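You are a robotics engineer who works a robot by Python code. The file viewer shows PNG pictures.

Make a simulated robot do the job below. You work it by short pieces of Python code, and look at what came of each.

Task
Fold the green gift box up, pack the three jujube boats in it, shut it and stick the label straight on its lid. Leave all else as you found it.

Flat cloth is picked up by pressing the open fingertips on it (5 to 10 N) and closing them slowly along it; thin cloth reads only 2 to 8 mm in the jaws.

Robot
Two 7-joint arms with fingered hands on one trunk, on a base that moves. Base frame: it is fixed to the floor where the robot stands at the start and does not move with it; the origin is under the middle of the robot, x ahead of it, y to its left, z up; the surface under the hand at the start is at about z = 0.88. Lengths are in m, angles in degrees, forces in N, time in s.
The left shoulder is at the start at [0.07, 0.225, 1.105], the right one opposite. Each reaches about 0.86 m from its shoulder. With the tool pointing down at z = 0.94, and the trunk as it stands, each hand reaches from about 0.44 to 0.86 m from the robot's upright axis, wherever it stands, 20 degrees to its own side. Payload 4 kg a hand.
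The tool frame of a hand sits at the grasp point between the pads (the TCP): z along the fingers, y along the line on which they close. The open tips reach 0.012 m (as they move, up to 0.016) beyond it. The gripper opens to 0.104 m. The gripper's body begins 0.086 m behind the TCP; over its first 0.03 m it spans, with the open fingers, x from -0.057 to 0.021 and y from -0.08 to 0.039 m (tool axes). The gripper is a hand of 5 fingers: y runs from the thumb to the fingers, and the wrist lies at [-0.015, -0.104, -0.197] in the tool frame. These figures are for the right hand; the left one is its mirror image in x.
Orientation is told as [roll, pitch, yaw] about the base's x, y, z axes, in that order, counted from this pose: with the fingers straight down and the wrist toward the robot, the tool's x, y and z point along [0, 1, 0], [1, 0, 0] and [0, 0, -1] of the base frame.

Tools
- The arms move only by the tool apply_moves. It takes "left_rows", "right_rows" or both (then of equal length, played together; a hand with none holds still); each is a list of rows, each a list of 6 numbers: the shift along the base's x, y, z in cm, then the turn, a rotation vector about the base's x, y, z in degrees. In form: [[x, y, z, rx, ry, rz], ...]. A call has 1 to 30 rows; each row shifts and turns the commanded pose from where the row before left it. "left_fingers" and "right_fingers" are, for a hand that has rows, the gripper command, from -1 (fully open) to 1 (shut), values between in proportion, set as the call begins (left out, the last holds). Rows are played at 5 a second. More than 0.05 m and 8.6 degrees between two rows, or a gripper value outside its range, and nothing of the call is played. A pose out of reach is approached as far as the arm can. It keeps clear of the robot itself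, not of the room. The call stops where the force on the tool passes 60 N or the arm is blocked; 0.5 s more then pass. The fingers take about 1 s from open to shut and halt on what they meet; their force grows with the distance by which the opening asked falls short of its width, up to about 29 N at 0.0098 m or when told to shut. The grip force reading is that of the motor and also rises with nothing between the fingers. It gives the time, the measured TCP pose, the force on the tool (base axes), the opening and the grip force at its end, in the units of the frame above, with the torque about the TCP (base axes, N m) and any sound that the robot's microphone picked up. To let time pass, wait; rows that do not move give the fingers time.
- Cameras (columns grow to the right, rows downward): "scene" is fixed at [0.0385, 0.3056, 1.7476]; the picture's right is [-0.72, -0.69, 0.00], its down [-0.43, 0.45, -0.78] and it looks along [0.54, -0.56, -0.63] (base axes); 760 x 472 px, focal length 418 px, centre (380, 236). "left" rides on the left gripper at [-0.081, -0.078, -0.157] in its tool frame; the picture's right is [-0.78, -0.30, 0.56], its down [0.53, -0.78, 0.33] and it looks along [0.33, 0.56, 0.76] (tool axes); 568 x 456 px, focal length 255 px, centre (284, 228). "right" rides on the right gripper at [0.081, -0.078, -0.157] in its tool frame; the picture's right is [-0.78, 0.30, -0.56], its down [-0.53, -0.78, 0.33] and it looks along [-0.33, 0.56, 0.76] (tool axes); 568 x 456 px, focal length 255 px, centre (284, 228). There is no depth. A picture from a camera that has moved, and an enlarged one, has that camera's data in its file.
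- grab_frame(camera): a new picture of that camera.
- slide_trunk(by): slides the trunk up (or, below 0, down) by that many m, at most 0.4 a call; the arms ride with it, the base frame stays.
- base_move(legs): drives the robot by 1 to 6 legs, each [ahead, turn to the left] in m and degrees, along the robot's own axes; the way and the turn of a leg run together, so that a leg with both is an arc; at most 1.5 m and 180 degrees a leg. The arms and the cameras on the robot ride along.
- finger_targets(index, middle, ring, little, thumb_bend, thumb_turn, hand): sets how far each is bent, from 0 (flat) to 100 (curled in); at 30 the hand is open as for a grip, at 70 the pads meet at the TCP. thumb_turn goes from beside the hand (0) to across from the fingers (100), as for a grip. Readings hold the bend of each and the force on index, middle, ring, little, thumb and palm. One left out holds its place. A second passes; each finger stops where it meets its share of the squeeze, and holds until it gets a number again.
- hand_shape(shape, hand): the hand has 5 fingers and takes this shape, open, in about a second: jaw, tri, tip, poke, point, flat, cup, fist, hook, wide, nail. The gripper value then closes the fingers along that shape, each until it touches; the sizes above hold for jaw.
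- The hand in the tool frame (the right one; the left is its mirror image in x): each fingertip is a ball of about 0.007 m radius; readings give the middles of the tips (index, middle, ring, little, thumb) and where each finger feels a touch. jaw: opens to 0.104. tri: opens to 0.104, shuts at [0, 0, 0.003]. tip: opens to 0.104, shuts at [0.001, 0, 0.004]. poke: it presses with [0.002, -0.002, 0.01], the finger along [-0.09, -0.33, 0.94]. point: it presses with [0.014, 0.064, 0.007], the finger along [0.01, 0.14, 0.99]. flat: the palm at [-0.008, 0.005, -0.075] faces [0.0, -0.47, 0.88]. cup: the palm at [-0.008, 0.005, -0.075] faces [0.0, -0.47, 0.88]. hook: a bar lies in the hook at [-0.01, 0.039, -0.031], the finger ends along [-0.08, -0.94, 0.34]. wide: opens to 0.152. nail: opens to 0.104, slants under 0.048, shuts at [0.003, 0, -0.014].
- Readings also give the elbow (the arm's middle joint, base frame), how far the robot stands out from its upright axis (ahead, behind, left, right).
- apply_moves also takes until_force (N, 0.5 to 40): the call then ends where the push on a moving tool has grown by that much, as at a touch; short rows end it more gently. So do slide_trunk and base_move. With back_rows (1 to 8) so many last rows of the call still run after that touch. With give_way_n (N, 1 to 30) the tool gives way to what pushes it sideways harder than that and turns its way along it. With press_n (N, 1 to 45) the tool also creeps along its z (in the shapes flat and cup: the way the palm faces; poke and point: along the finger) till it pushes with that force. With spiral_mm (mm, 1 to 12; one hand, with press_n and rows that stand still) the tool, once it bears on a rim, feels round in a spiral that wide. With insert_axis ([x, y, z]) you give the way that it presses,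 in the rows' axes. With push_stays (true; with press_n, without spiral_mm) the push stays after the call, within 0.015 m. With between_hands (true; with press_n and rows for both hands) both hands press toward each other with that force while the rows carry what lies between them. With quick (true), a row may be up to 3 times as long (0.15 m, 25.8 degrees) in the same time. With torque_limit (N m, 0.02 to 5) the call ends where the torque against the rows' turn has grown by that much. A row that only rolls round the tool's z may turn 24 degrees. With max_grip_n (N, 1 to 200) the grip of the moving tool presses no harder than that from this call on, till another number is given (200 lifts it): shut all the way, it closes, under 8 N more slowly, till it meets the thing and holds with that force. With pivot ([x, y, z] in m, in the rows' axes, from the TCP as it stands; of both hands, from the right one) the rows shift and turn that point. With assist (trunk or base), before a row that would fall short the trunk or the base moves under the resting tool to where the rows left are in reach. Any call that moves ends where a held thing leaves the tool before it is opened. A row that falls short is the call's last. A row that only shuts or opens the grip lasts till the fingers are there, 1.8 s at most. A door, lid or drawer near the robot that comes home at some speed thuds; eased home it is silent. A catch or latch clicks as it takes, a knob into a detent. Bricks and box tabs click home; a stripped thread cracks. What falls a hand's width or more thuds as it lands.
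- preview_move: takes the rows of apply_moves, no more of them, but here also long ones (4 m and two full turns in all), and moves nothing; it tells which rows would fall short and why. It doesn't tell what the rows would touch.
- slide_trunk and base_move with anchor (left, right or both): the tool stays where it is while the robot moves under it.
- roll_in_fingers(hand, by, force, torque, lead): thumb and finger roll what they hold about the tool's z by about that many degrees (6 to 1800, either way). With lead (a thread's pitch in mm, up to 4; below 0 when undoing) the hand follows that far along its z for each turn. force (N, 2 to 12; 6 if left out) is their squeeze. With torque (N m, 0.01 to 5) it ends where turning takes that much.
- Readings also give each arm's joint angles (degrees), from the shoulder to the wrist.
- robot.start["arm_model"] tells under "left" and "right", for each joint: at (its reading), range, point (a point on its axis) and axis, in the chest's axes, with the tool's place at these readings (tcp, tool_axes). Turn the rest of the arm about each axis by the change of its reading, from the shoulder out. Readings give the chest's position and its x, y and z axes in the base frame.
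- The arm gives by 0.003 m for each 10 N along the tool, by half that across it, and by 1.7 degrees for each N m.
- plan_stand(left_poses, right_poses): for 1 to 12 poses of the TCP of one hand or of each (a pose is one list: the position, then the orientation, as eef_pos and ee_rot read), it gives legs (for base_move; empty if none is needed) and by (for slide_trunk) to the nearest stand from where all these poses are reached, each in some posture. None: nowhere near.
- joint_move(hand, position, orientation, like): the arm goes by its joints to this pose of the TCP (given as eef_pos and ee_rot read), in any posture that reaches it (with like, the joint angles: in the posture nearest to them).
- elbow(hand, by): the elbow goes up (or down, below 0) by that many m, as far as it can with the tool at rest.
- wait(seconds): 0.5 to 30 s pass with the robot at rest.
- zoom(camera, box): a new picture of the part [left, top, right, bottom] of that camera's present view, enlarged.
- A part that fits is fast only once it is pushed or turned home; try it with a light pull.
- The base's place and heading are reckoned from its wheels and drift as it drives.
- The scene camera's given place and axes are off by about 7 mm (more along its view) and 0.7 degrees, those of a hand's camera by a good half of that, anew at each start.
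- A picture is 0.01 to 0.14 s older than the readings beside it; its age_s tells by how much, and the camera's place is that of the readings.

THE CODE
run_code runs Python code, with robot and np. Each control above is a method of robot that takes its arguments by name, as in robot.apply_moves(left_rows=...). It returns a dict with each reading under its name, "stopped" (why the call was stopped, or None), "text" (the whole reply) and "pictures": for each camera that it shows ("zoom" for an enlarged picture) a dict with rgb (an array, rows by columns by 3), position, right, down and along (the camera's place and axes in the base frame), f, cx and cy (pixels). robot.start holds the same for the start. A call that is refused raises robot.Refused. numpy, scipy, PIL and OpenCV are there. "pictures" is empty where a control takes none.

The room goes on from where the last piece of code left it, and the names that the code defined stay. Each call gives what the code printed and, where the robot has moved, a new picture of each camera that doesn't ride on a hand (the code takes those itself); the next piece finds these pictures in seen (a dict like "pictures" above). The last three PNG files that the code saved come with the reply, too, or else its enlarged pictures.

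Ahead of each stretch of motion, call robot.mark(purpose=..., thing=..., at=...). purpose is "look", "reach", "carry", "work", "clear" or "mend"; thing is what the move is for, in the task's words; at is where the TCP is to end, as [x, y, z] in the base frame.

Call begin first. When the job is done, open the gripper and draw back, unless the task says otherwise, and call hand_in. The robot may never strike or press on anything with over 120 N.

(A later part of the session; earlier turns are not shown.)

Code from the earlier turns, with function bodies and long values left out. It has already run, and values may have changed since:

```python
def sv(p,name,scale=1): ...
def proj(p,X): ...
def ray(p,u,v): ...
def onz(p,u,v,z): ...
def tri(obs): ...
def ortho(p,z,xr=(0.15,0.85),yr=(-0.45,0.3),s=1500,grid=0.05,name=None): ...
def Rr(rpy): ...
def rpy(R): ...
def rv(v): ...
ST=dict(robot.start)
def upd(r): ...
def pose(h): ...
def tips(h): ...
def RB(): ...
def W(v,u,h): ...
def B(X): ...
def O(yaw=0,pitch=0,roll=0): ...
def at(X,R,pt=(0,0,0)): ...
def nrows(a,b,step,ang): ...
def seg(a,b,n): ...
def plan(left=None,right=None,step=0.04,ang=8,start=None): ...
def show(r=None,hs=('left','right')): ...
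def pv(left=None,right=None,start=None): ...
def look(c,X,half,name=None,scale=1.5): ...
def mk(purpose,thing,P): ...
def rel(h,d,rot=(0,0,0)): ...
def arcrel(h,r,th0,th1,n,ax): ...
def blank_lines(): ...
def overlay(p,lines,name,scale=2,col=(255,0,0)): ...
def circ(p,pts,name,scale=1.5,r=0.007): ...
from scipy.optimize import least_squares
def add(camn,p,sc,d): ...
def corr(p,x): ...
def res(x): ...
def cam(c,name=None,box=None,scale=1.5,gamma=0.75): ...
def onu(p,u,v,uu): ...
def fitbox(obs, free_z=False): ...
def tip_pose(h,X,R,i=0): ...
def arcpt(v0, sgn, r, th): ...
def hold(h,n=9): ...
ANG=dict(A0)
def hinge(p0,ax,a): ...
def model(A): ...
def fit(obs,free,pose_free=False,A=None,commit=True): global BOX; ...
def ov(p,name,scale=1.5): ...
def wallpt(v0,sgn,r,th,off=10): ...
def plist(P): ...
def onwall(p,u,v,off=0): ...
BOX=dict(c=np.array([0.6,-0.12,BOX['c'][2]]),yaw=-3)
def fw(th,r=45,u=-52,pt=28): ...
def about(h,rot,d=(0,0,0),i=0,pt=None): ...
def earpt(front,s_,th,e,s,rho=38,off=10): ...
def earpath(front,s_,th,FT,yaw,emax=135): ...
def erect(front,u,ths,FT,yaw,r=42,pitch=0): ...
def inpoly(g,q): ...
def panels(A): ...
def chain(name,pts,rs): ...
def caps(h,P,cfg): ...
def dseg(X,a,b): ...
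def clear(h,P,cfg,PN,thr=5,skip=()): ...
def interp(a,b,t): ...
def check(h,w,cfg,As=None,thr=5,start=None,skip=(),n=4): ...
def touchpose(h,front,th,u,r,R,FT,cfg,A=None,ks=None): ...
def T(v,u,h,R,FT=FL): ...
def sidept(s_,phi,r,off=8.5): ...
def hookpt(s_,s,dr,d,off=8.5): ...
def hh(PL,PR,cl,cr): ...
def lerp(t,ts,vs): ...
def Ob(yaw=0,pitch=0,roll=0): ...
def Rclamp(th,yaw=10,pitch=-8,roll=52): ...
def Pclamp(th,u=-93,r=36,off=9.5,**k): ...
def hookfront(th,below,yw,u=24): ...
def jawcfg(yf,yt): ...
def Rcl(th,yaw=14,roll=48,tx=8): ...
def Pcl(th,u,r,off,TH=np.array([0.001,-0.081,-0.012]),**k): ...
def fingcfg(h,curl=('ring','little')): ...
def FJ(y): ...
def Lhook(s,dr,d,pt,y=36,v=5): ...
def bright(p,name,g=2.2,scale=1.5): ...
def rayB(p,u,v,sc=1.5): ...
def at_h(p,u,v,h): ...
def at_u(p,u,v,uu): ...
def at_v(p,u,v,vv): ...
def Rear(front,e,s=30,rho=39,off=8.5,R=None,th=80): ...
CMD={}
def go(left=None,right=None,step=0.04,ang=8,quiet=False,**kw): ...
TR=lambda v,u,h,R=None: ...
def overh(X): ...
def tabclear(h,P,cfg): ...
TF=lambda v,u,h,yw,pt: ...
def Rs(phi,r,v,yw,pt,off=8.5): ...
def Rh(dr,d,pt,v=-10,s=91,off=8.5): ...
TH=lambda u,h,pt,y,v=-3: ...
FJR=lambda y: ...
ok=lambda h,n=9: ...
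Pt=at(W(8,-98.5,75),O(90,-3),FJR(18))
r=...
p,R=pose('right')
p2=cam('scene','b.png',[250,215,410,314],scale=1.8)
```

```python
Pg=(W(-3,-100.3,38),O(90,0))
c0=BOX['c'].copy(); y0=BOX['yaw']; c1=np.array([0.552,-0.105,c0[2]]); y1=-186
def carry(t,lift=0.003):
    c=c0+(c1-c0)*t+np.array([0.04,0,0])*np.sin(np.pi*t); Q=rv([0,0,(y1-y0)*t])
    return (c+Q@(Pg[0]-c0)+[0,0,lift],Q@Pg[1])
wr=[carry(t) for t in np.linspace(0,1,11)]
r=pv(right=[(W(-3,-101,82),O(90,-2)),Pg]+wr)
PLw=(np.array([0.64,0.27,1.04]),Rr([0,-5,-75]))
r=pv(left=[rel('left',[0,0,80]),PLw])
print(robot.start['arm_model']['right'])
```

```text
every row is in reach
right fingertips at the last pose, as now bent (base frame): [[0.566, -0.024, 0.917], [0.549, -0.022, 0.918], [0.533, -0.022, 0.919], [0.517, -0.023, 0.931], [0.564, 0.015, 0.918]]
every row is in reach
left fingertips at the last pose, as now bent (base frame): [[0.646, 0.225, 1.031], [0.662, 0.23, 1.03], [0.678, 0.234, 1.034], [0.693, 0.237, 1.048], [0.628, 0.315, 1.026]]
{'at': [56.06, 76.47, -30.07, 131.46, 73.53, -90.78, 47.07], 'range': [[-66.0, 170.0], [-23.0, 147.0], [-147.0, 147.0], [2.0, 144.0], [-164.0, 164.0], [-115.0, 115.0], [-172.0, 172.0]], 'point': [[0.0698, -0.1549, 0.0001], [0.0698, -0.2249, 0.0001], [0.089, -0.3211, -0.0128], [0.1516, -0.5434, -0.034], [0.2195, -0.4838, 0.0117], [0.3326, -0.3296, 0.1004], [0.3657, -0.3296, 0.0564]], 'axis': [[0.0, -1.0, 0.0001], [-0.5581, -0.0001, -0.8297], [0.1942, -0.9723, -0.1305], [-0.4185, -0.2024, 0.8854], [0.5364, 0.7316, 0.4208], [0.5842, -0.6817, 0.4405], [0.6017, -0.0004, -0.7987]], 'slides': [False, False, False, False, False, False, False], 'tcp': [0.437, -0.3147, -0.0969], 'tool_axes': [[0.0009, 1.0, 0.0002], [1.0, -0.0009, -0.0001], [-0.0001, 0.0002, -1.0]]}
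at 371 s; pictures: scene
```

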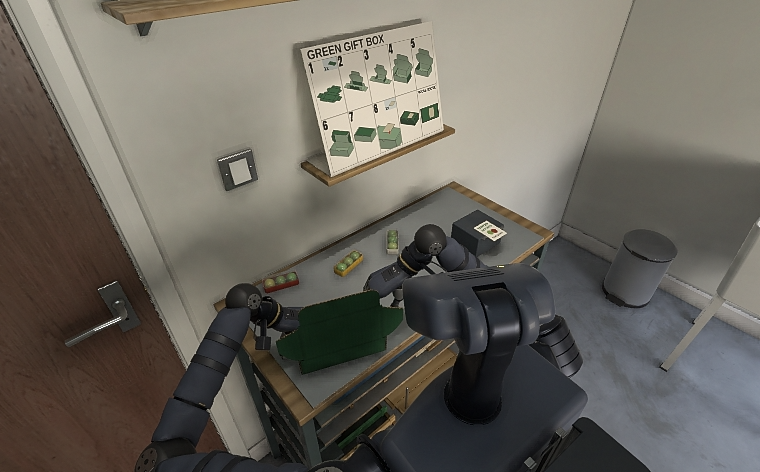

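```python
CMD['left']=None; CMD['right']=None
mk('reach','right wall of the gift box, to turn it',Pg)
r=go(left=[rel('left',[0,0,25]),rel('left',[0,6,85]),PLw],right=[rel('right',[0,0,18]),(W(-3,-101,82),O(90,-2)),(W(-3,-100.5,56),O(90,0))],step=0.035,ang=7)
CMD['left']=None; CMD['right']=None
if not r['stopped']:
    r=go(right=[Pg],step=0.02,quiet=True)
    r=upd(robot.apply_moves(right_rows=[[0]*6],right_fingers=1)); show(r,['right'])
pr=look('right',W(0,-90,40),130,'c.png'); ps=look('scene',W(0,-20,20),70,'a.png')
```

```text
stopped: None t 374.8
  > left joints allow a turn about the tool's z of: [120.0, -210.0]
  > right joints allow a turn about the tool's z of: [190.0, -180.0]
left tcpB [-96.9 359.3 138.8] rot [-0.6, -3.5, -75.0] F(box) [ 0.1 -0.5 -0.7] gap 0.0765 ff [0.0, 0.0, 0.0, 0.0, 0.1, 0.0]
   index [-71.1 322.  137.5] mid [-58.6 333.3 137.4] thumb [-127.4  393.1  133.4] q [64.1, 76.3, -38.3, 96.5, 116.0, -87.9, -41.4]
right tcpB [  -7.9 -102.4   45. ] rot [0.8, 1.5, 63.1] F(box) [-0.1  0.4  0.9] gap 0.0239 ff [0.1, 0.0, 0.1, 0.0, 0.0, 0.0]
   index [-14.4 -83.6  40.6] mid [  2.4 -82.8  39.9] thumb [  -7.2 -122.2   42.5] q [47.4, 34.1, -31.2, 124.6, 78.2, -97.1, -5.2]
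stopped: None t 377.0
  > right joints allow a turn about the tool's z of: [150.0, -180.0]
right tcpB [ -1.9 -99.3  38.8] rot [-0.4, 0.1, 63.1] F(box) [0.7 0.2 0.5] gap 0.0047 ff [16.7, 6.4, 3.0, 0.4, 26.1, 0.0]
   index [ -9.2 -90.5  34.8] mid [  8.8 -91.7  35.9] thumb [  -3.5 -109.    36. ] q [45.7, 34.7, -30.9, 124.5, 76.8, -94.9, -7.4]
at 377 s; pictures: scene, c.png, a.png
```

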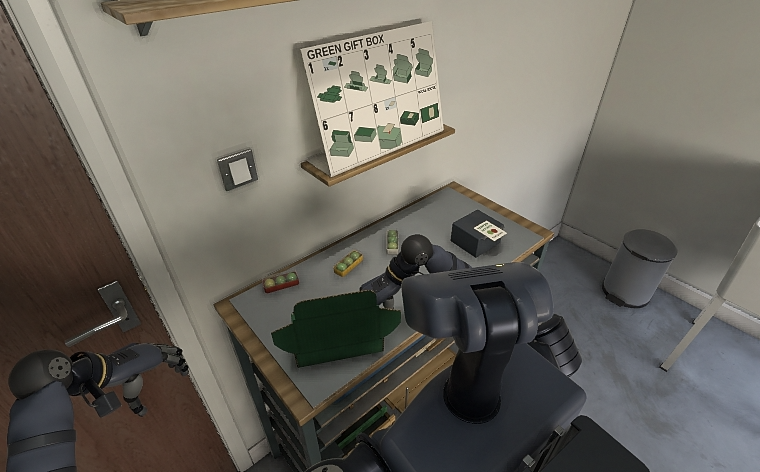

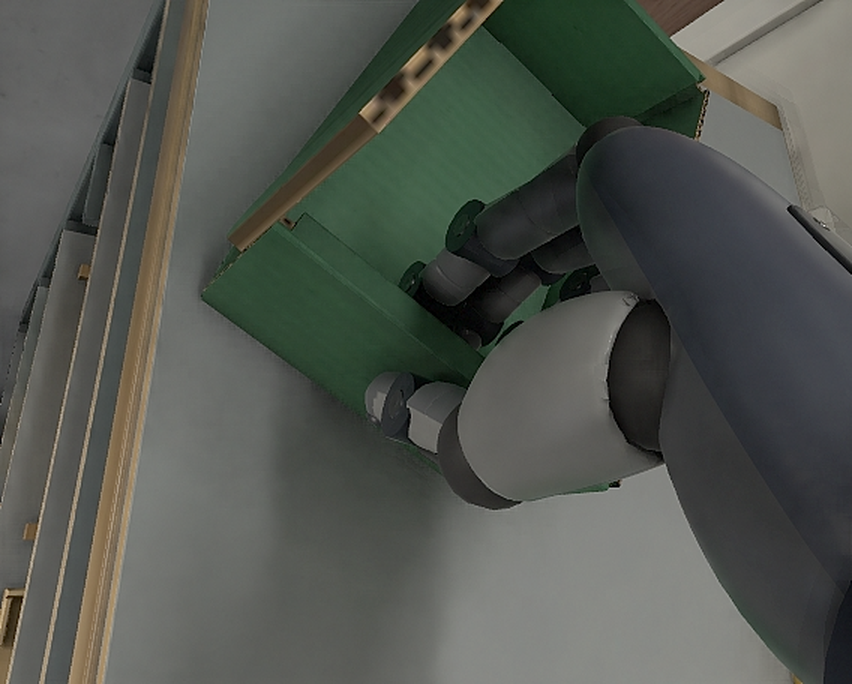

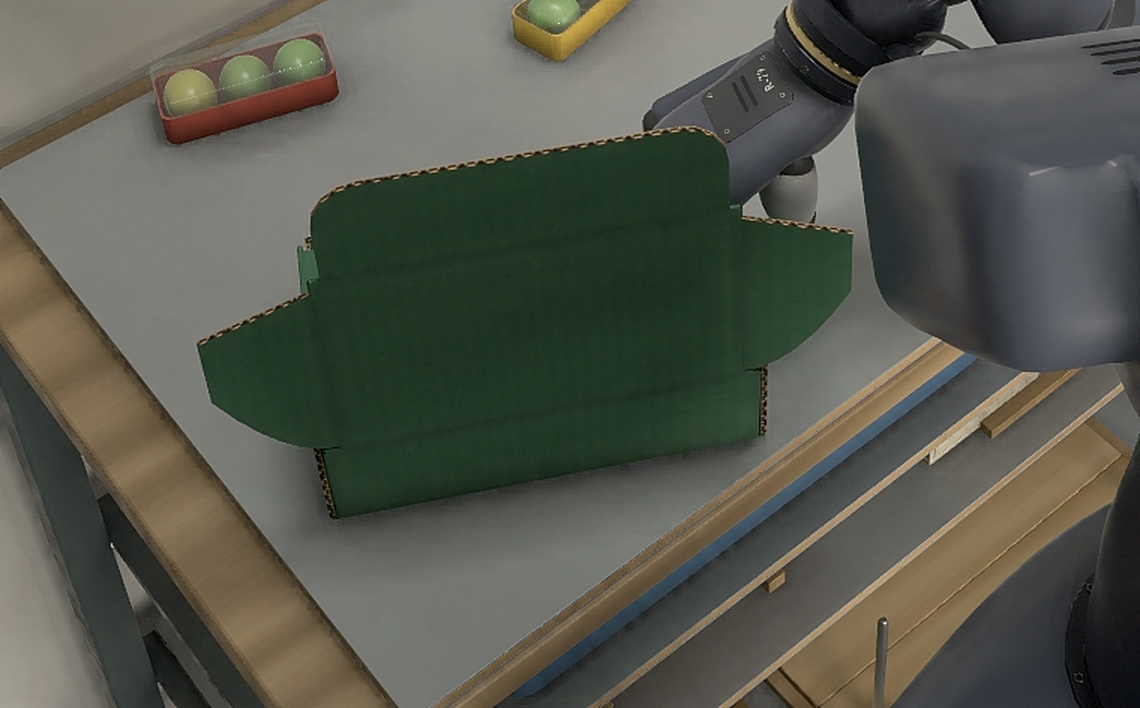

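```python
ANG.update(sR=90,sR2=90,sR3=90,eFR=90,eBR=90,f=88)
fit([(ps,1.5,{'cBL':(338,518),'cBR':(762,434),'lidtipL':(308,282),'lidtipR':(741,206),'dL1':(199,344),'dR1':(852,233)}),(pr,1.5,{'sideBR':(279,222),'FtopL':(708,90)})],['b','l','dR','f'],True)
Pg=pose('right'); c0=BOX['c'].copy(); y0=BOX['yaw']; CMD['right']=None
wr=[carry(t) for t in np.linspace(0,1,13)]; wr.append(carry(1,0))
r=pv(right=wr)
mk('carry','gift box, turned to face the robot',wr[-1])
r=go(right=wr[:7],step=0.02,ang=7)
print(ST['right_elbow']); ps=cam('scene')
```

```text
{'b': 79.2, 'l': 15.4, 'dR': -5.8, 'f': 86.9} c [ 0.572  -0.0988  0.8905] yaw -33.4 res [-0.2 -0.  -1.5  0.  -0.3  0.3  0.2 -0.5 -0.2  0.1 -0.2  0.  -1.3  1.4
 -2.   1. ]
every row is in reach
right fingertips at the last pose, as now bent (base frame): [[0.572, -0.017, 0.924], [0.555, -0.016, 0.925], [0.538, -0.015, 0.928], [0.523, -0.014, 0.941], [0.567, 0.002, 0.926]]
stopped: None t 380.1
  > right joints allow a turn about the tool's z of: [90.0, -270.0]
right tcpB [-69.1  -6.9  39.4] rot [-0.5, 0.1, -13.3] F(box) [-0.7 -0.1 -0.2] gap 0.0034 ff [16.9, 6.1, 3.6, 0.9, 27.5, 0.0]
   index [-63.3   3.   35.4] mid [-57.2 -15.5  36.4] thumb [-78.8  -9.2  37.3] q [82.4, 13.3, -80.0, 127.7, 53.0, -115.3, 105.2]
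[0.4548, -0.3593, 1.0697]
at 380 s; pictures: scene
```

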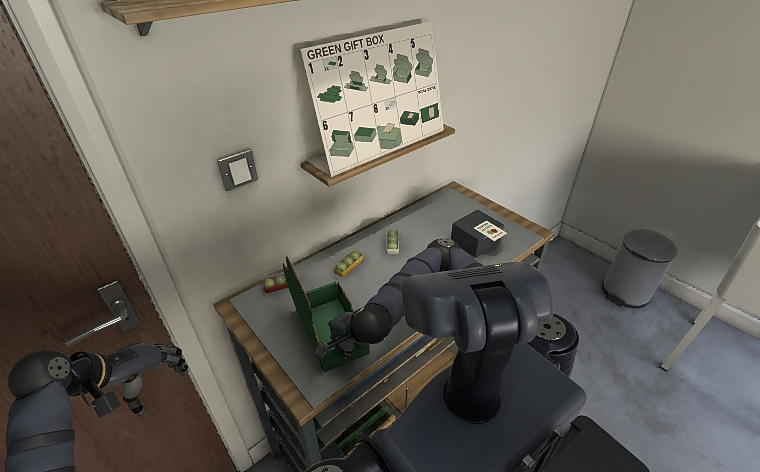

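```python
r=go(right=wr[7:11],step=0.02,ang=7); print(ST['right_elbow'])
if not r['stopped'] and np.linalg.norm(ST['right_ft_force'])<5:
    r=go(right=wr[11:],step=0.02,ang=7); print(ST['right_elbow'])
ps=look('scene',np.array([0.56,-0.1,0.95]),85,'a.png')
```

```text
stopped: None t 382.2
  > right joints allow a turn about the tool's z of: [30.0, -310.0]
right tcpB [-70.6  59.3  40.2] rot [-0.5, -0.1, -64.0] F(box) [-0.2  0.1 -1. ] gap 0.0038 ff [17.5, 6.0, 3.3, 0.9, 27.8, 0.0]
   index [-60.4  59.4  35.9] mid [-68.7  45.2  37.2] thumb [-78.9  64.8  39. ] q [101.8, -9.1, -96.0, 93.6, 85.3, -115.3, 152.6]
[0.4728, -0.2288, 1.1673]
stopped: None t 383.5
  > right joints allow a turn about the tool's z of: [10.0, -320.0]
right tcpB [-54.7  71.7  38.5] rot [-0.3, -0.3, -89.7] F(box) [-1.5  0.1  0.6] gap 0.0037 ff [17.6, 5.4, 3.4, 0.4, 27.0, 0.1]
   index [-45.5  67.3  34.3] mid [-59.2  58.1  35.5] thumb [-59.9  80.3  37.3] q [104.3, -14.4, -101.6, 76.8, 99.4, -115.2, 166.6]
[0.467, -0.1968, 1.1821]
at 384 s; pictures: scene, a.png
```

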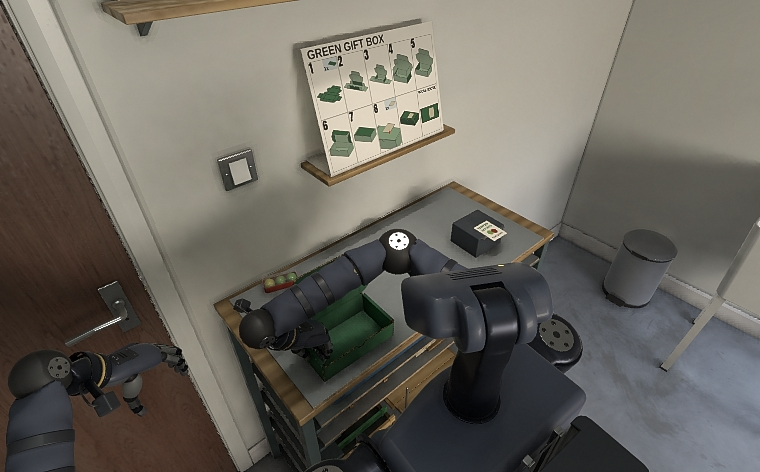

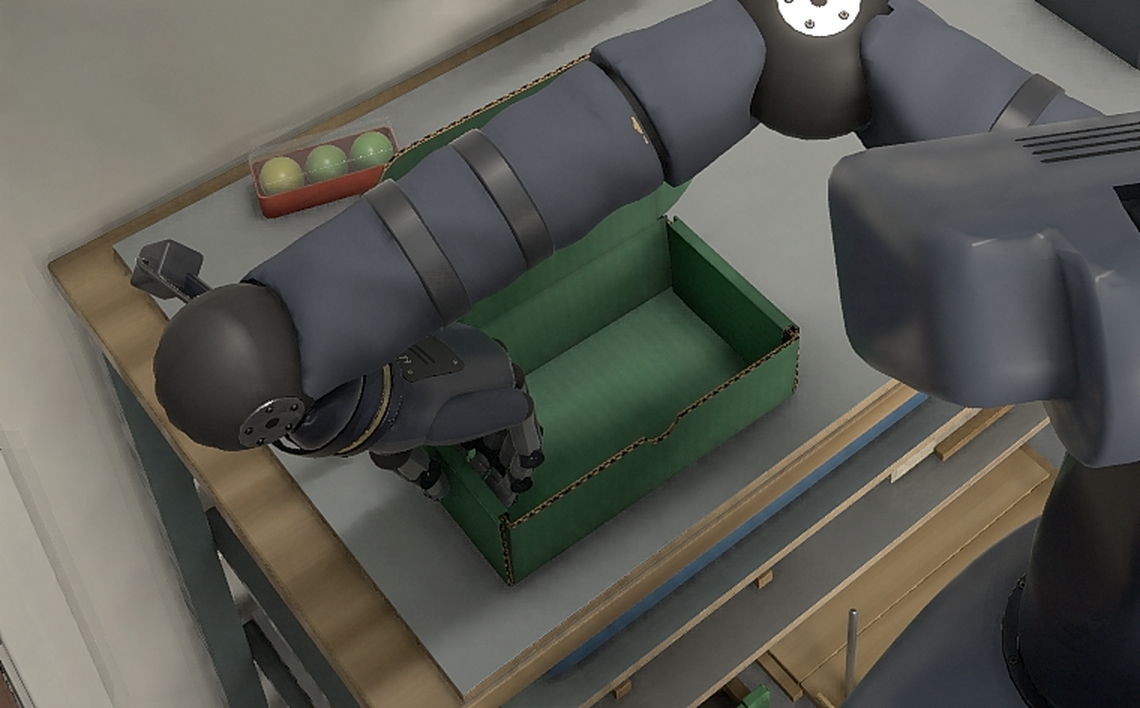

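```python
BOX=dict(c=c1.copy(),yaw=174.0)
fit([(ps,1.5,{'cFR':(511,582),'cFL':(796,389),'FtopL':(798,331),'FtopR':(509,526),'BtopL':(668,217)})],['f','b'],True)
pb={}
for n,X,nm in(('red',[0.835,-0.12,0.91],'a.png'),('yel',[0.752,-0.305,0.91],'b.png'),('wht',[0.70,-0.47,0.91],'c.png')):
    pb[n]=look('scene',np.array(X),20,nm)
```

```text
{'f': 86.1, 'b': 90.3} c [ 0.5528 -0.1096  0.8905] yaw 173.2 res [ 2.  -0.5 -2.6  1.1 -0.8  1.6  0.7 -0.9  0.1 -0.1]
at 384 s; pictures: a.png, b.png, c.png
```

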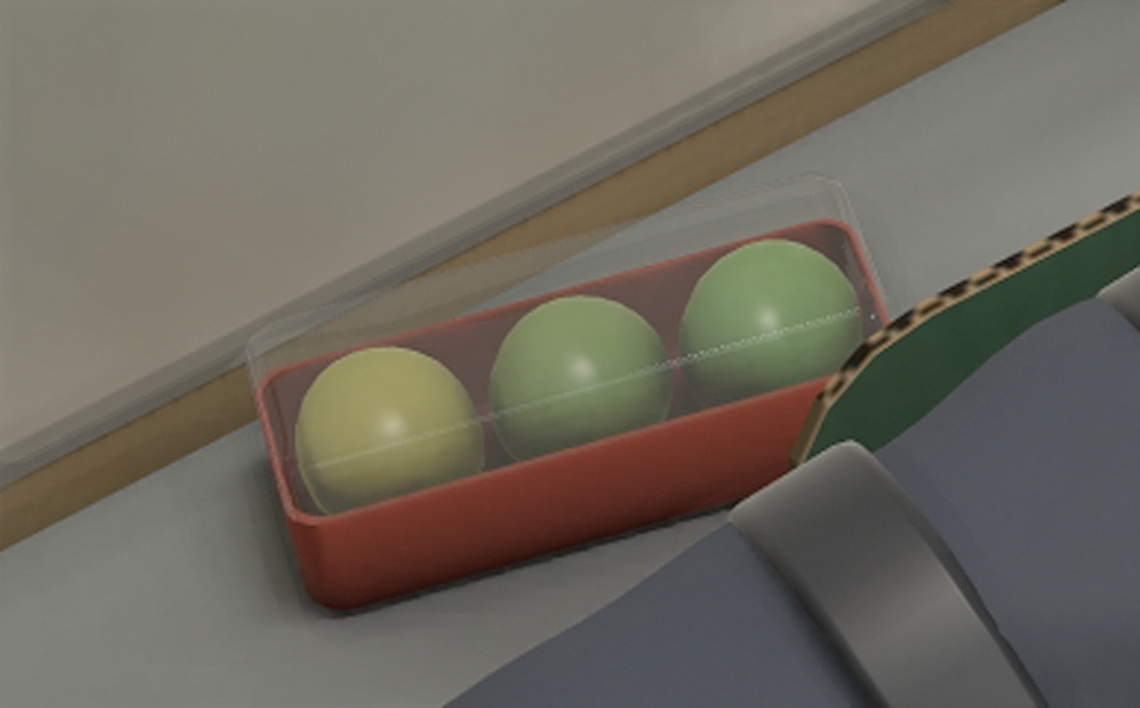

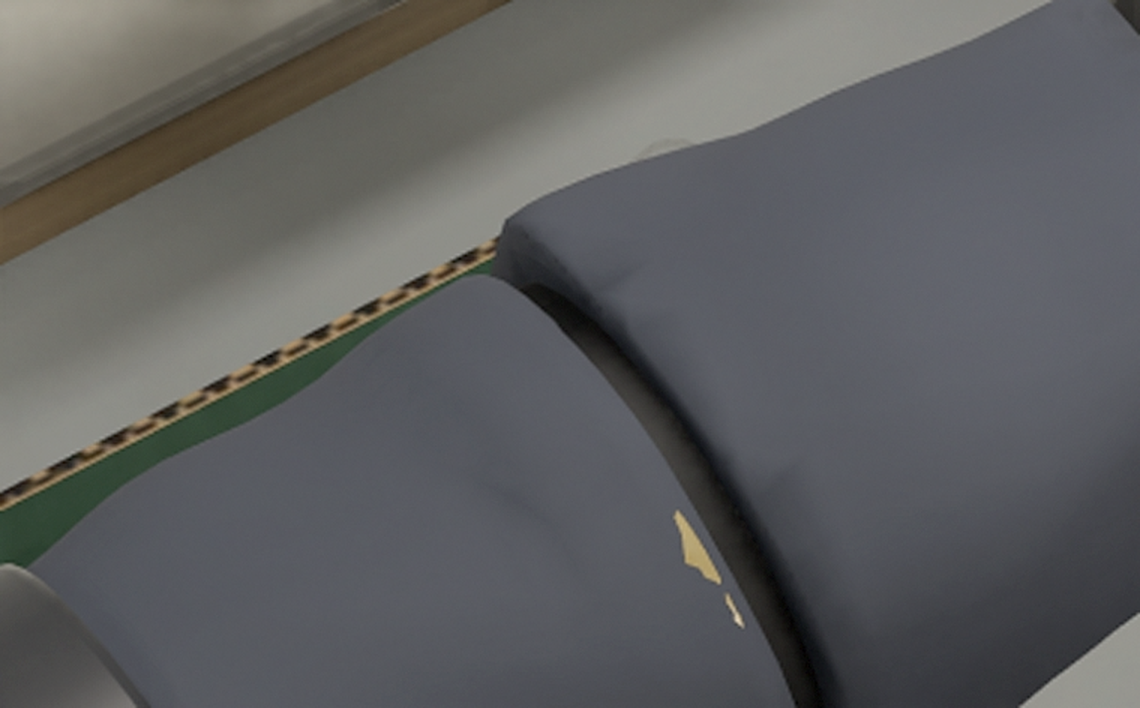

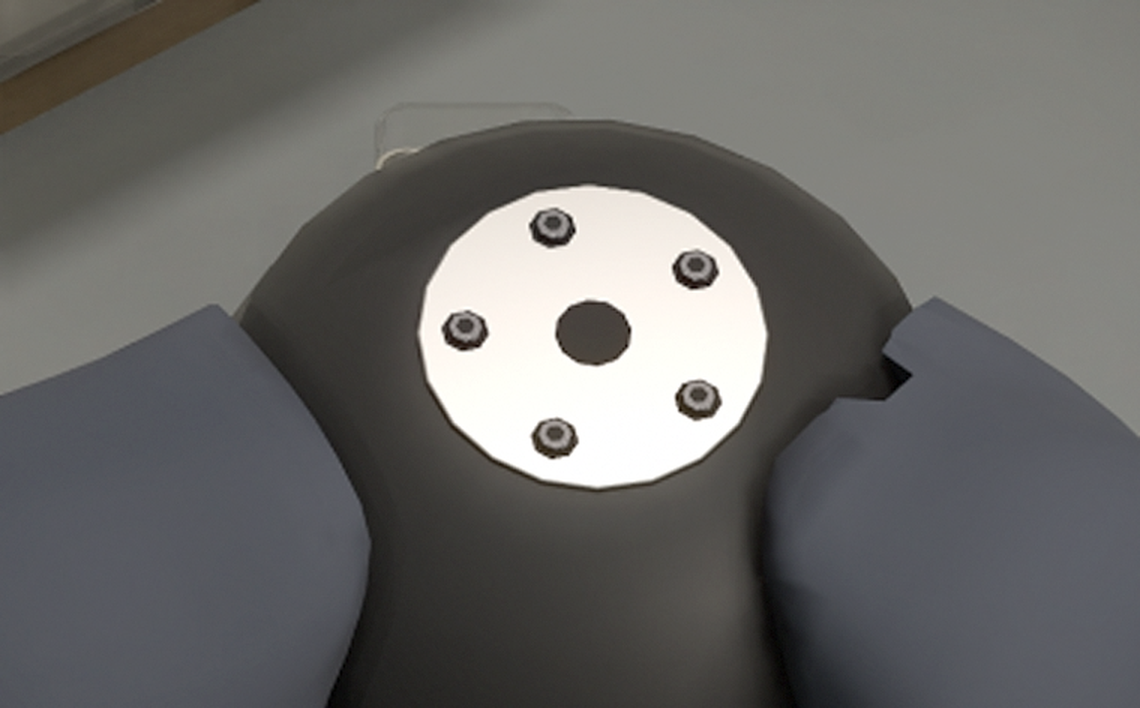

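```python
ZM=0.8875
# edges: (axis 'y' long side / 'x' end, sign, level, points)
E={'red':[('y',1,'r',[(135,627),(405,556)]),('y',1,'b',[(150,671),(410,598)]),('y',-1,'r',[(115,558),(380,484)]),('x',1,'r',[(104,570),(122,622)]),('x',-1,'r',[(394,490),(414,545)]),('y',-1,'t',[(115,524),(378,463)])],
 'yel':[('y',1,'r',[(800,485),(958,350)]),('y',1,'b',[(802,528),(960,392)]),('y',-1,'r',[(720,438),(878,308)]),('x',1,'r',[(720,455),(785,487)]),('x',1,'b',[(724,498),(785,530)]),('x',-1,'r',[(898,305),(955,334)])],
 'wht':[('y',-1,'r',[(1168,140),(1170,285)]),('y',1,'r',[(1268,140),(1272,285)]),('x',-1,'r',[(1178,131),(1258,131)]),('x',1,'r',[(1180,295),(1262,295)]),('x',1,'b',[(1180,338),(1262,338)]),('x',-1,'t',[(1180,112),(1255,112)])]}
def rs(x):
    L,Wd,Hr,Ht=x[:4]; out=[]
    for i,n in enumerate(E):
        cx,cy,a=x[4+3*i:7+3*i]; R=rv([0,0,a])
        for ax,sg,lv,pts in E[n]:
            for u,v in pts:
                q=(onz(p2,u/1.8,v/1.8,ZM+{'r':Hr,'b':0.5,'t':Ht}[lv]/1000)-[cx/1000,cy/1000,0])@R*1000
                out.append(q[0]-sg*L/2 if ax=='x' else q[1]-sg*Wd/2)
    return np.array(out)
s=least_squares(rs,[100,38,24,38,835,-120,66,752,-305,97,700,-470,135]); print(np.round(s.x,1),np.round(s.fun,1))
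BT={n:(np.array([s.x[4+3*i]/1000,s.x[5+3*i]/1000,ZM]),s.x[6+3*i]) for i,n in enumerate(E)}; BD=s.x[:4]
```

```text
[  97.1   37.4   20.8   31.   835.5 -118.9   65.2  753.  -306.4   97.
  724.3 -472.5  132.9] [-0.3  0.3  0.4 -0.7  2.3 -0.   0.8 -0.7  0.  -0.1 -2.7  0.8  0.2  0.2
 -0.3  0.  -0.1 -0.1  0.4 -0.6  0.4  0.1 -0.4  0.1 -0.4  0.1  0.4 -0.2
 -0.6 -0.7 -0.2 -0.3  0.1 -0.   0.9  0.8]
at 384 s; pictures: none, as the robot has not moved
```

```python
dv=np.array([-0.012,-0.055,0]); p,R=CMD['right']
mk('carry','gift box, turned to face the robot',p+dv)
r=go(right=[(p+dv/2+[0,0,0.001],R),(p+dv,R)],step=0.015)
BOX['c']=BOX['c']+dv
p,R=pose('right'); CMD['right']=None
w=[(p+[0,0,0.05],R),(np.array([0.51,-0.12,1.01]),Rr([0,0,-55])),(np.array([0.50,-0.25,1.02]),Rr([0,0,-5])),(np.array([0.53,-0.39,1.02]),Rr([0,0,25])),(np.array([0.66,-0.42,1.01]),Rr([0,0,15]))]
ANG.update(b=88,l=4,dL=0,dR=-5)
check('right',w,jawcfg(20,20),thr=15,n=8)
r=pv(right=w)
```

```text
stopped: None t 384.7
  > right joints allow a turn about the tool's z of: [20.0, -330.0]
right tcpB [  5.6 -45.7  37.9] rot [-0.2, -0.1, -89.6] F(box) [-0.6  0.1 -0.1] gap 0.0038 ff [17.5, 5.5, 3.5, 0.6, 27.4, 0.0]
   index [ -0.7 -37.8  33.6] mid [ 15.6 -35.6  34.9] thumb [  6.4 -55.7  36.7] q [104.8, -4.3, -101.6, 89.7, 99.0, -114.4, 169.6]
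0 {'index-inR': 6.2, 'index-eBR': 9.5, 'index-outR': 12.1, 'mid-eFR': 11.7, 'mid-outR': 14.3, 'mid-inR': 8.3, 'ring-eFR': 13.8, 'ring-inR': 10.4, 'little-front': 13.7, 'little-eFR': 14.4, 'little-inR': 10.4, 'thumb-eFR': 13.1, 'thumb-eBR': 14.7, 'thumb-outR': 9.3}
1 {}
2 {}
3 {}
4 {}
every row is in reach
right fingertips at the last pose, as now bent (base frame): [[0.668, -0.412, 1.006], [0.671, -0.428, 1.007], [0.673, -0.445, 1.01], [0.676, -0.46, 1.023], [0.651, -0.422, 1.008]]
at 385 s; pictures: scene
```

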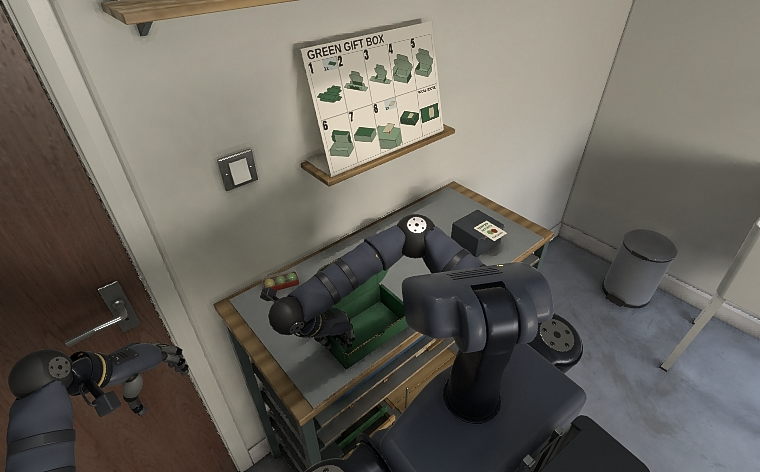

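```python
mk('clear','gift box',w[2])
r=go(right=[pose('right')]+[(p+[0,0,0.001],R)]+w[:3],step=0.035,ang=8,right_fingers=0.4); print(ST['right_elbow'])
CMD['left']=None
wl_=[(np.array([0.72,0.16,1.06]),Rr([0,-6,-52])),(np.array([0.78,0.0,1.05]),Rr([0,-8,-32]))]
if not r['stopped']:
    mk('reach','red and yellow jujube boats',wl_[-1])
    r=go(left=wl_,right=w[3:],step=0.04,ang=8,left_fingers=-0.1,right_fingers=-0.1); print(ST['left_elbow'],ST['right_elbow'])
pl=cam('left','b.png'); pr=cam('right','c.png'); ps=cam('scene','a.png',[190,130,510,400])
```

```text
stopped: None t 389.4
  > right joints allow a turn about the tool's z of: [130.0, -230.0]
right tcpB [ 28.7  87.5 128.1] rot [-0.3, 0.0, -4.7] F(box) [ 0.6 -0.2  0.1] gap 0.0312 ff [0.1, 0.0, 0.0, 0.0, 0.1, 0.0]
   index [  6.8  80.5 124.2] mid [  4.4  97.3 123.7] thumb [ 51.3  88.1 125.7] q [125.8, 56.6, -102.5, 137.4, 80.1, -78.4, 77.2]
[0.2641, -0.5347, 1.2176]
stopped: None t 391.9
  > left joints allow a turn about the tool's z of: [100.0, -140.0]
  > right joints allow a turn about the tool's z of: [160.0, -90.0]
left tcpB [-217.8 -189.4  159.8] rot [0.0, -7.9, -31.8] F(box) [ 0.3 -0.3  0.6] gap 0.057 ff [0.0, 0.0, 0.0, 0.0, 0.0, 0.1]
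   index [-248.3 -168.2  160.3] mid [-255.6 -184.   160.5] thumb [-185.9 -204.5  152.4] q [83.7, 33.9, -58.4, 90.3, 61.9, -78.4, 28.2]
right tcpB [-149.1  235.4  119.7] rot [-0.3, 0.4, 15.0] F(box) [-0.2 -0.5  0.7] gap 0.0559 ff [0.0, 0.0, 0.1, 0.0, 0.0, 0.1]
   index [-179.3  217.   116.1] mid [-187.   232.1  115.7] thumb [-115.6  248.9  116. ] q [112.3, 59.7, -103.7, 90.8, 97.3, -59.0, 6.0]
[0.5362, 0.3162, 1.0893] [0.269, -0.5428, 1.1741]
at 392 s; pictures: scene, b.png, c.png, a.png
```

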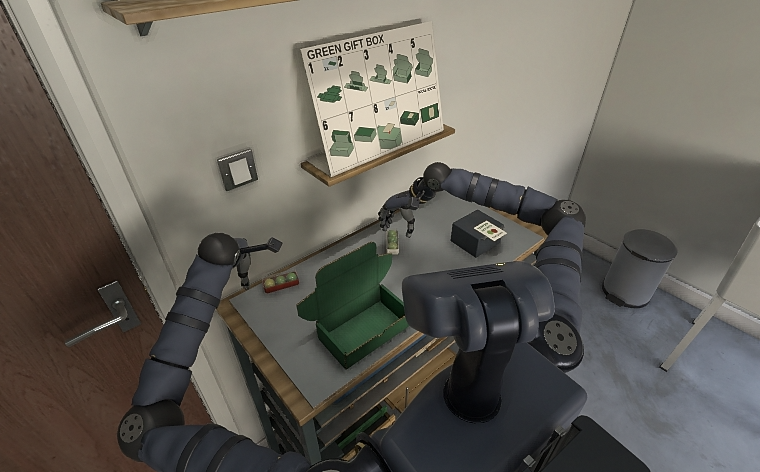

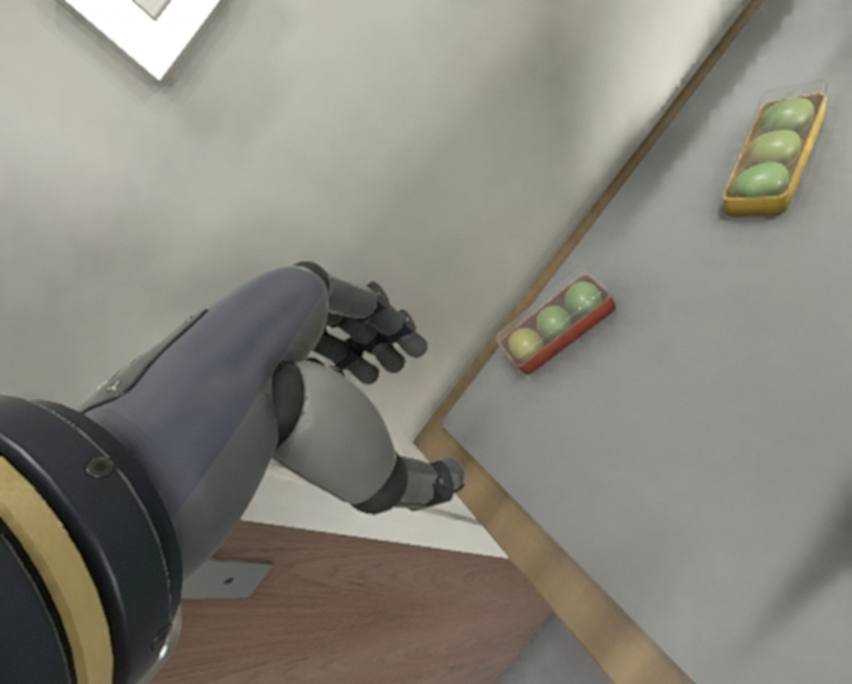

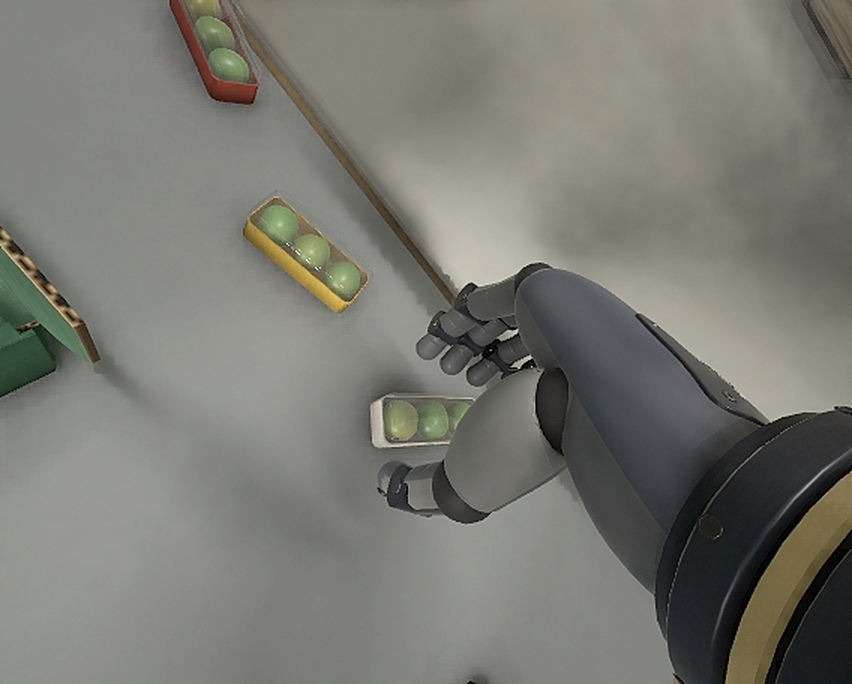

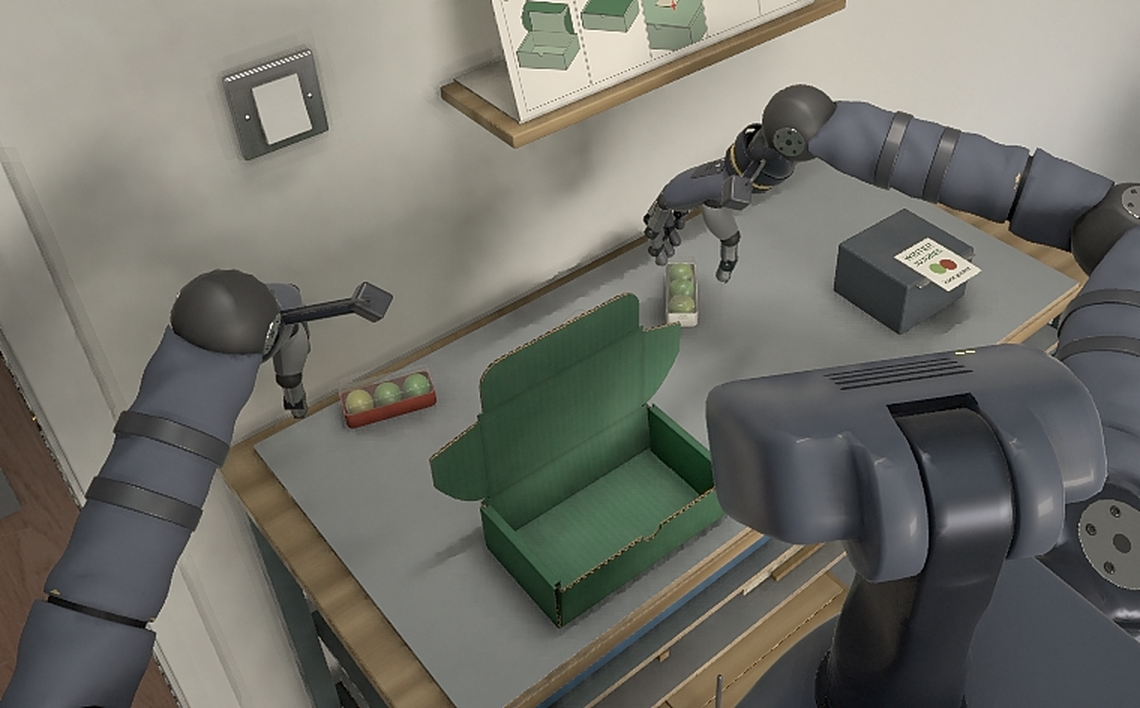

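```python
for q in ((328,129),(246,160)): print(tri([(ps,q[0]/1.5,q[1]/1.5),(pl,161/1.5,80/1.5)]))
print('table back edge',[np.round(onz(pl,u/1.5,v/1.5,0.8825),3) for u,v in((415,441),(600,199),(750,0))])
from PIL import Image, ImageDraw
def boatlines(c,a):
    L,Wd,Hr,Ht=BD; R=rv([0,0,a]); out=[]
    for z in (0,Hr,Ht): out.append([c+R@np.array([x*L/2,y*Wd/2,z])/1000 for x,y in((1,1),(1,-1),(-1,-1),(-1,1),(1,1))])
    return out
def draw(p,lines,name,sc=1.5):
    im=Image.fromarray(p['rgb']).resize((int(p['rgb'].shape[1]*sc),int(p['rgb'].shape[0]*sc)),Image.LANCZOS); d=ImageDraw.Draw(im)
    for l in lines: d.line([tuple(x) for x in proj(p,np.array(l))*sc],fill=(0,0,255),width=1)
    im.save(name)
AL=sum([boatlines(*BT[n]) for n in BT],[])
q1=look('left',BT['red'][0]+[0,0,0.015],55); draw(q1,AL,'a.png')
q2=look('right',(BT['yel'][0]+BT['wht'][0])/2,110); draw(q2,AL,'b.png')
fit([(ps,1.5,{'cFR':(561,625),'FtopR':(560,590),'BtopR':(484,503),'BtopL':(648,405),'lidtipR':(481,414),'lidtipL':(643,331),'dR1':(431,460),'dL1':(679,323)})],['f','b','l','dR','dL'],True); ov(ps,'c.png')
```

```text
(array([ 0.84990464, -0.08813894,  1.21725752]), [array([-20.4,  17.7]), array([  3.9, -74.2])])
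(array([ 0.90181584, -0.06392553,  1.20206648]), [array([ 0.6, -0.4]), array([-0.3,  1.4])])
table back edge [array([0.916, 0.049, 0.882]), array([ 0.885, -0.271,  0.882]), array([ 0.862, -0.532,  0.882])]
{'f': 85.7, 'b': 90.3, 'l': 1.4, 'dR': -4.7, 'dL': -3.8} c [ 0.5416 -0.1639  0.8905] yaw 173.2 res [-0.3  0.2  0.4 -0.4 -1.7  0.7  0.6 -0.3 -1.9  3.   1.  -3.8  0.2 -0.1
  0.3 -0.5]
at 392 s; pictures: a.png, b.png, c.png
```

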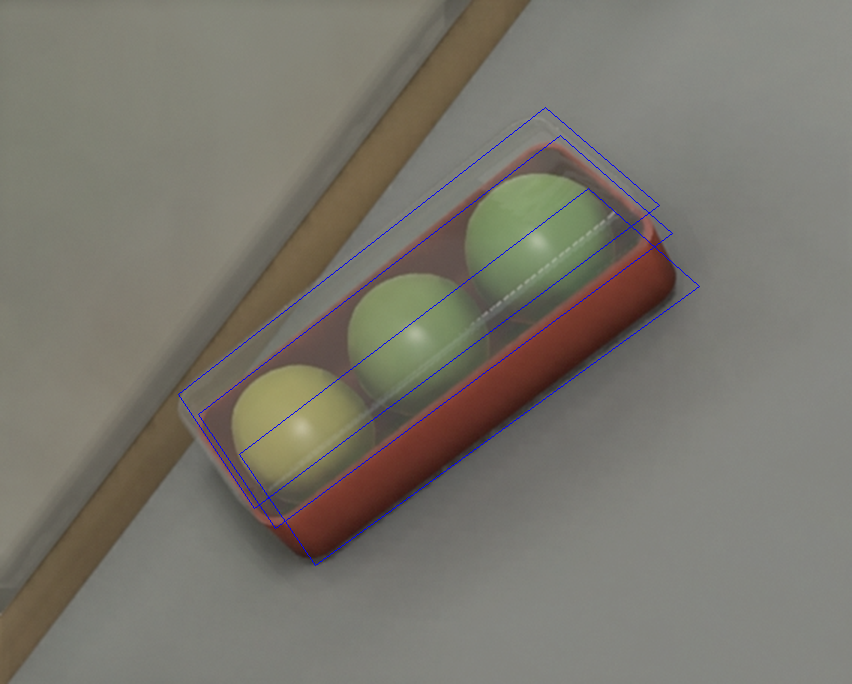

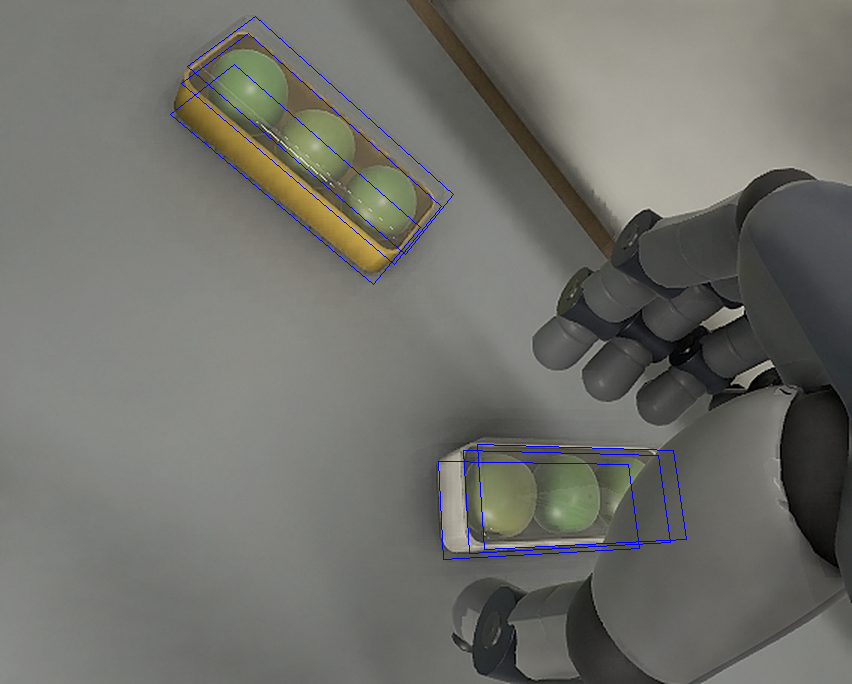

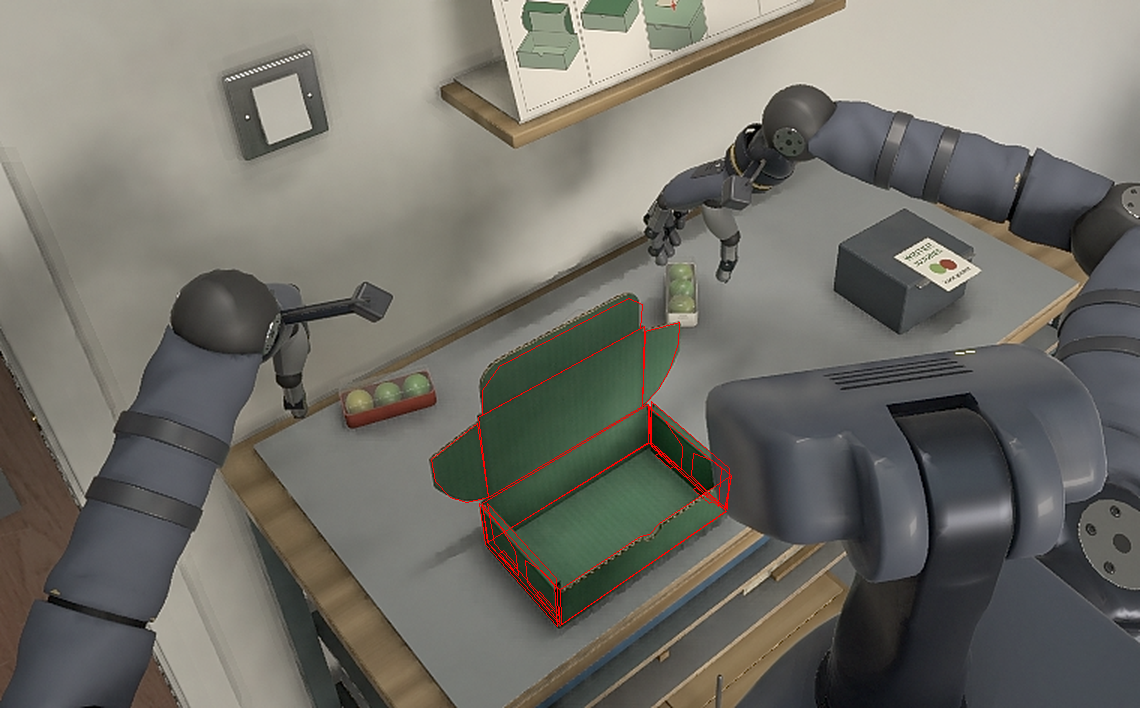

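```python
def wallclear(h,P,cfg):
    best=(9,)
    for n,a,b,r in caps(h,P,cfg):
        for x in (a,b):
            X=W(*x); d=(0.903+0.093*(X[1]+0.07)-X[0])*1000-r
            if d<best[0]*1000: best=(d/1000,n)
    return round(best[0]*1000,1),best[1]
def armclear(h,P=None,El=None):
    P=P or pose(h); El=np.array(ST[h+'_elbow']) if El is None else El; m=-1 if h=='left' else 1
    Wr=P[0]+P[1]@np.array([-0.015*m,-0.104,-0.197]); PN=panels(ANG)
    return {k:round(float(dseg(PN[k],B(Wr),B(El)).min()-44),1) for k in('lid','tuck','dL','dR')}
def grasp(h,n,pt,off=18,hh_=22):
    c,a=BT[n]; yaw=a-90; ax=rv([0,0,a])@np.array([1.,0,0]); sg=-1 if h=='left' else 1
    return (c+sg*off/1000*ax+[0,0,hh_/1000],Rr([0,pt,yaw]))
GL=grasp('left','red',-8); GLu=(GL[0]+[-0.004,0.002,0.05],GL[1]); print(GL[0],rpy(GL[1]))
print(wallclear('left',GL,jawcfg(33,33)),wallclear('left',GLu,jawcfg(36,36)))
check('left',[GLu,GL],jawcfg(34,34),thr=30)
print(armclear('left',GL,np.array([0.54,0.19,1.02])))
GR=grasp('right','yel',0); GRu=(GR[0]+[0,0,0.05],GR[1]); print(GR[0],rpy(GR[1]),wallclear('right',GR,jawcfg(34,34)))
check('right',[GRu,GR],jawcfg(34,34),thr=30); print(armclear('right',GR,np.array([0.40,-0.5,1.1])))
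print(hh(GL,GR,jawcfg(34,34),jawcfg(34,34)))
r=pv(left=[GLu,GL],right=[GRu,GR])
```

```text
[ 0.82793754 -0.13526511  0.9095    ] [  0.         -8.        -24.7956715]
(np.float64(11.3), 'little') (np.float64(14.5), 'little')
0 {}
1 {'index-table': 15.8, 'mid-table': 15.8, 'thumb-table': 6.8, 'ring-table': 19.8}
{'lid': 53.2, 'tuck': 55.5, 'dL': 195.7, 'dR': 25.6}
[ 0.75085749 -0.28856166  0.9095    ] [0.         0.         6.97939602] (np.float64(69.6), 'little')
0 {}
1 {'index-table': 11.0, 'mid-table': 11.0, 'ring-table': 15.0, 'thumb-table': 11.5}
{'lid': 49.5, 'tuck': 44.0, 'dL': 38.5, 'dR': 205.4}
(np.float64(14.0), 'cam', 'cam')
every row is in reach
left fingertips at the last pose, as now bent (base frame): [[0.859, -0.155, 0.911], [0.866, -0.14, 0.911], [0.872, -0.125, 0.915], [0.879, -0.111, 0.927], [0.796, -0.119, 0.902]]
right fingertips at the last pose, as now bent (base frame): [[0.785, -0.282, 0.905], [0.788, -0.299, 0.905], [0.79, -0.316, 0.909], [0.793, -0.329, 0.921], [0.715, -0.297, 0.906]]
at 392 s; pictures: scene
```

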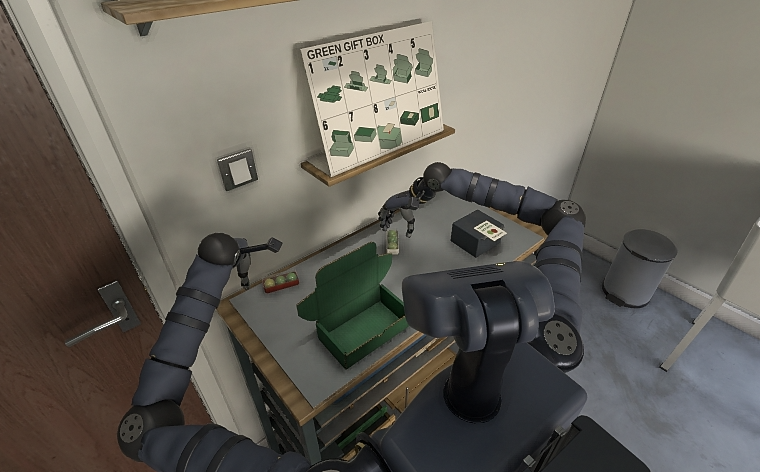

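```python
GL=grasp('left','red',-8,hh_=23); CMD['left']=None
mk('reach','red jujube boat',GL)
r=go(left=[(np.array([0.815,-0.10,0.995]),Rr([0,-8,-26])),GLu],step=0.035,left_fingers=0.0); print(ST['left_elbow'],armclear('left'))
CMD['left']=None
q1=cam('left'); draw(q1,AL,'a.png')
if not r['stopped'] and min(armclear('left',GL).values())>8:
    r=go(left=[GL],step=0.018); print(ST['left_elbow'],armclear('left'))
    if not r['stopped'] and np.linalg.norm(ST['left_ft_force'])<3:
        r=upd(robot.apply_moves(left_rows=[[0]*6],left_fingers=1,max_grip_n=12)); show(r,['left']); print(ST['left_fingertips'],ST['left_touch'])
q2=cam('left'); draw(q2,AL,'b.png')
```

```text
stopped: None t 393.7
  > left joints allow a turn about the tool's z of: [70.0, -80.0]
left tcpB [-277.1  -65.8   70.6] rot [0.0, -8.1, -24.9] F(box) [-0.2 -0.2  0. ] gap 0.0518 ff [0.0, 0.0, 0.0, 0.1, 0.0, 0.1]
   index [-306.1  -49.5   71.3] mid [-312.3  -66.    71.2] thumb [-245.7  -75.7   63. ] q [81.7, 12.6, -68.3, 68.6, 47.3, -69.2, 39.0]
[0.5565, 0.1965, 1.0649] {'lid': 76.2, 'tuck': 66.7, 'dL': 210.6, 'dR': 62.3}
stopped: None t 394.9
  > left joints allow a turn about the tool's z of: [70.0, -70.0]
left tcpB [-280.8  -61.7   19.3] rot [0.0, -7.9, -25.0] F(box) [ 0.8 -0.5  0.3] gap 0.0518 ff [0.1, 0.1, 0.0, 0.1, 0.0, 0.0]
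   index [-309.7  -45.3   19.9] mid [-315.9  -61.8   19.8] thumb [-249.3  -71.7   11.8] q [77.0, 11.8, -69.6, 67.0, 43.6, -64.7, 40.0]
[0.5534, 0.1937, 1.0397] {'lid': 56.3, 'tuck': 58.0, 'dL': 195.6, 'dR': 32.0}
stopped: None t 396.4
  > left joints allow a turn about the tool's z of: [70.0, -70.0]
left tcpB [-279.1  -61.7   20.9] rot [0.0, -7.9, -25.0] F(box) [-0.5 -0.8  0.2] gap 0.0337 ff [5.7, 2.2, 1.4, 0.8, 10.0, 0.0]
   index [-299.5  -48.6   19.8] mid [-305.8  -65.4   20.5] thumb [-255.7  -67.9   14.3] q [77.0, 12.0, -69.6, 67.3, 43.6, -64.8, 40.0]
[[-0.0061, 0.0231, 0.0044], [0.0118, 0.0239, 0.0038], [0.0282, 0.0215, 0.0], [0.0435, 0.0218, -0.0114], [-0.0015, -0.0249, 0.0032]] [[-0.0062, 0.018, 0.0032], [0.0096, 0.017, 0.003], [0.0278, 0.0159, -0.0011], [0.0419, 0.0171, -0.012], [-0.0013, -0.02, 0.0031]]
at 396 s; pictures: scene, a.png, b.png
```

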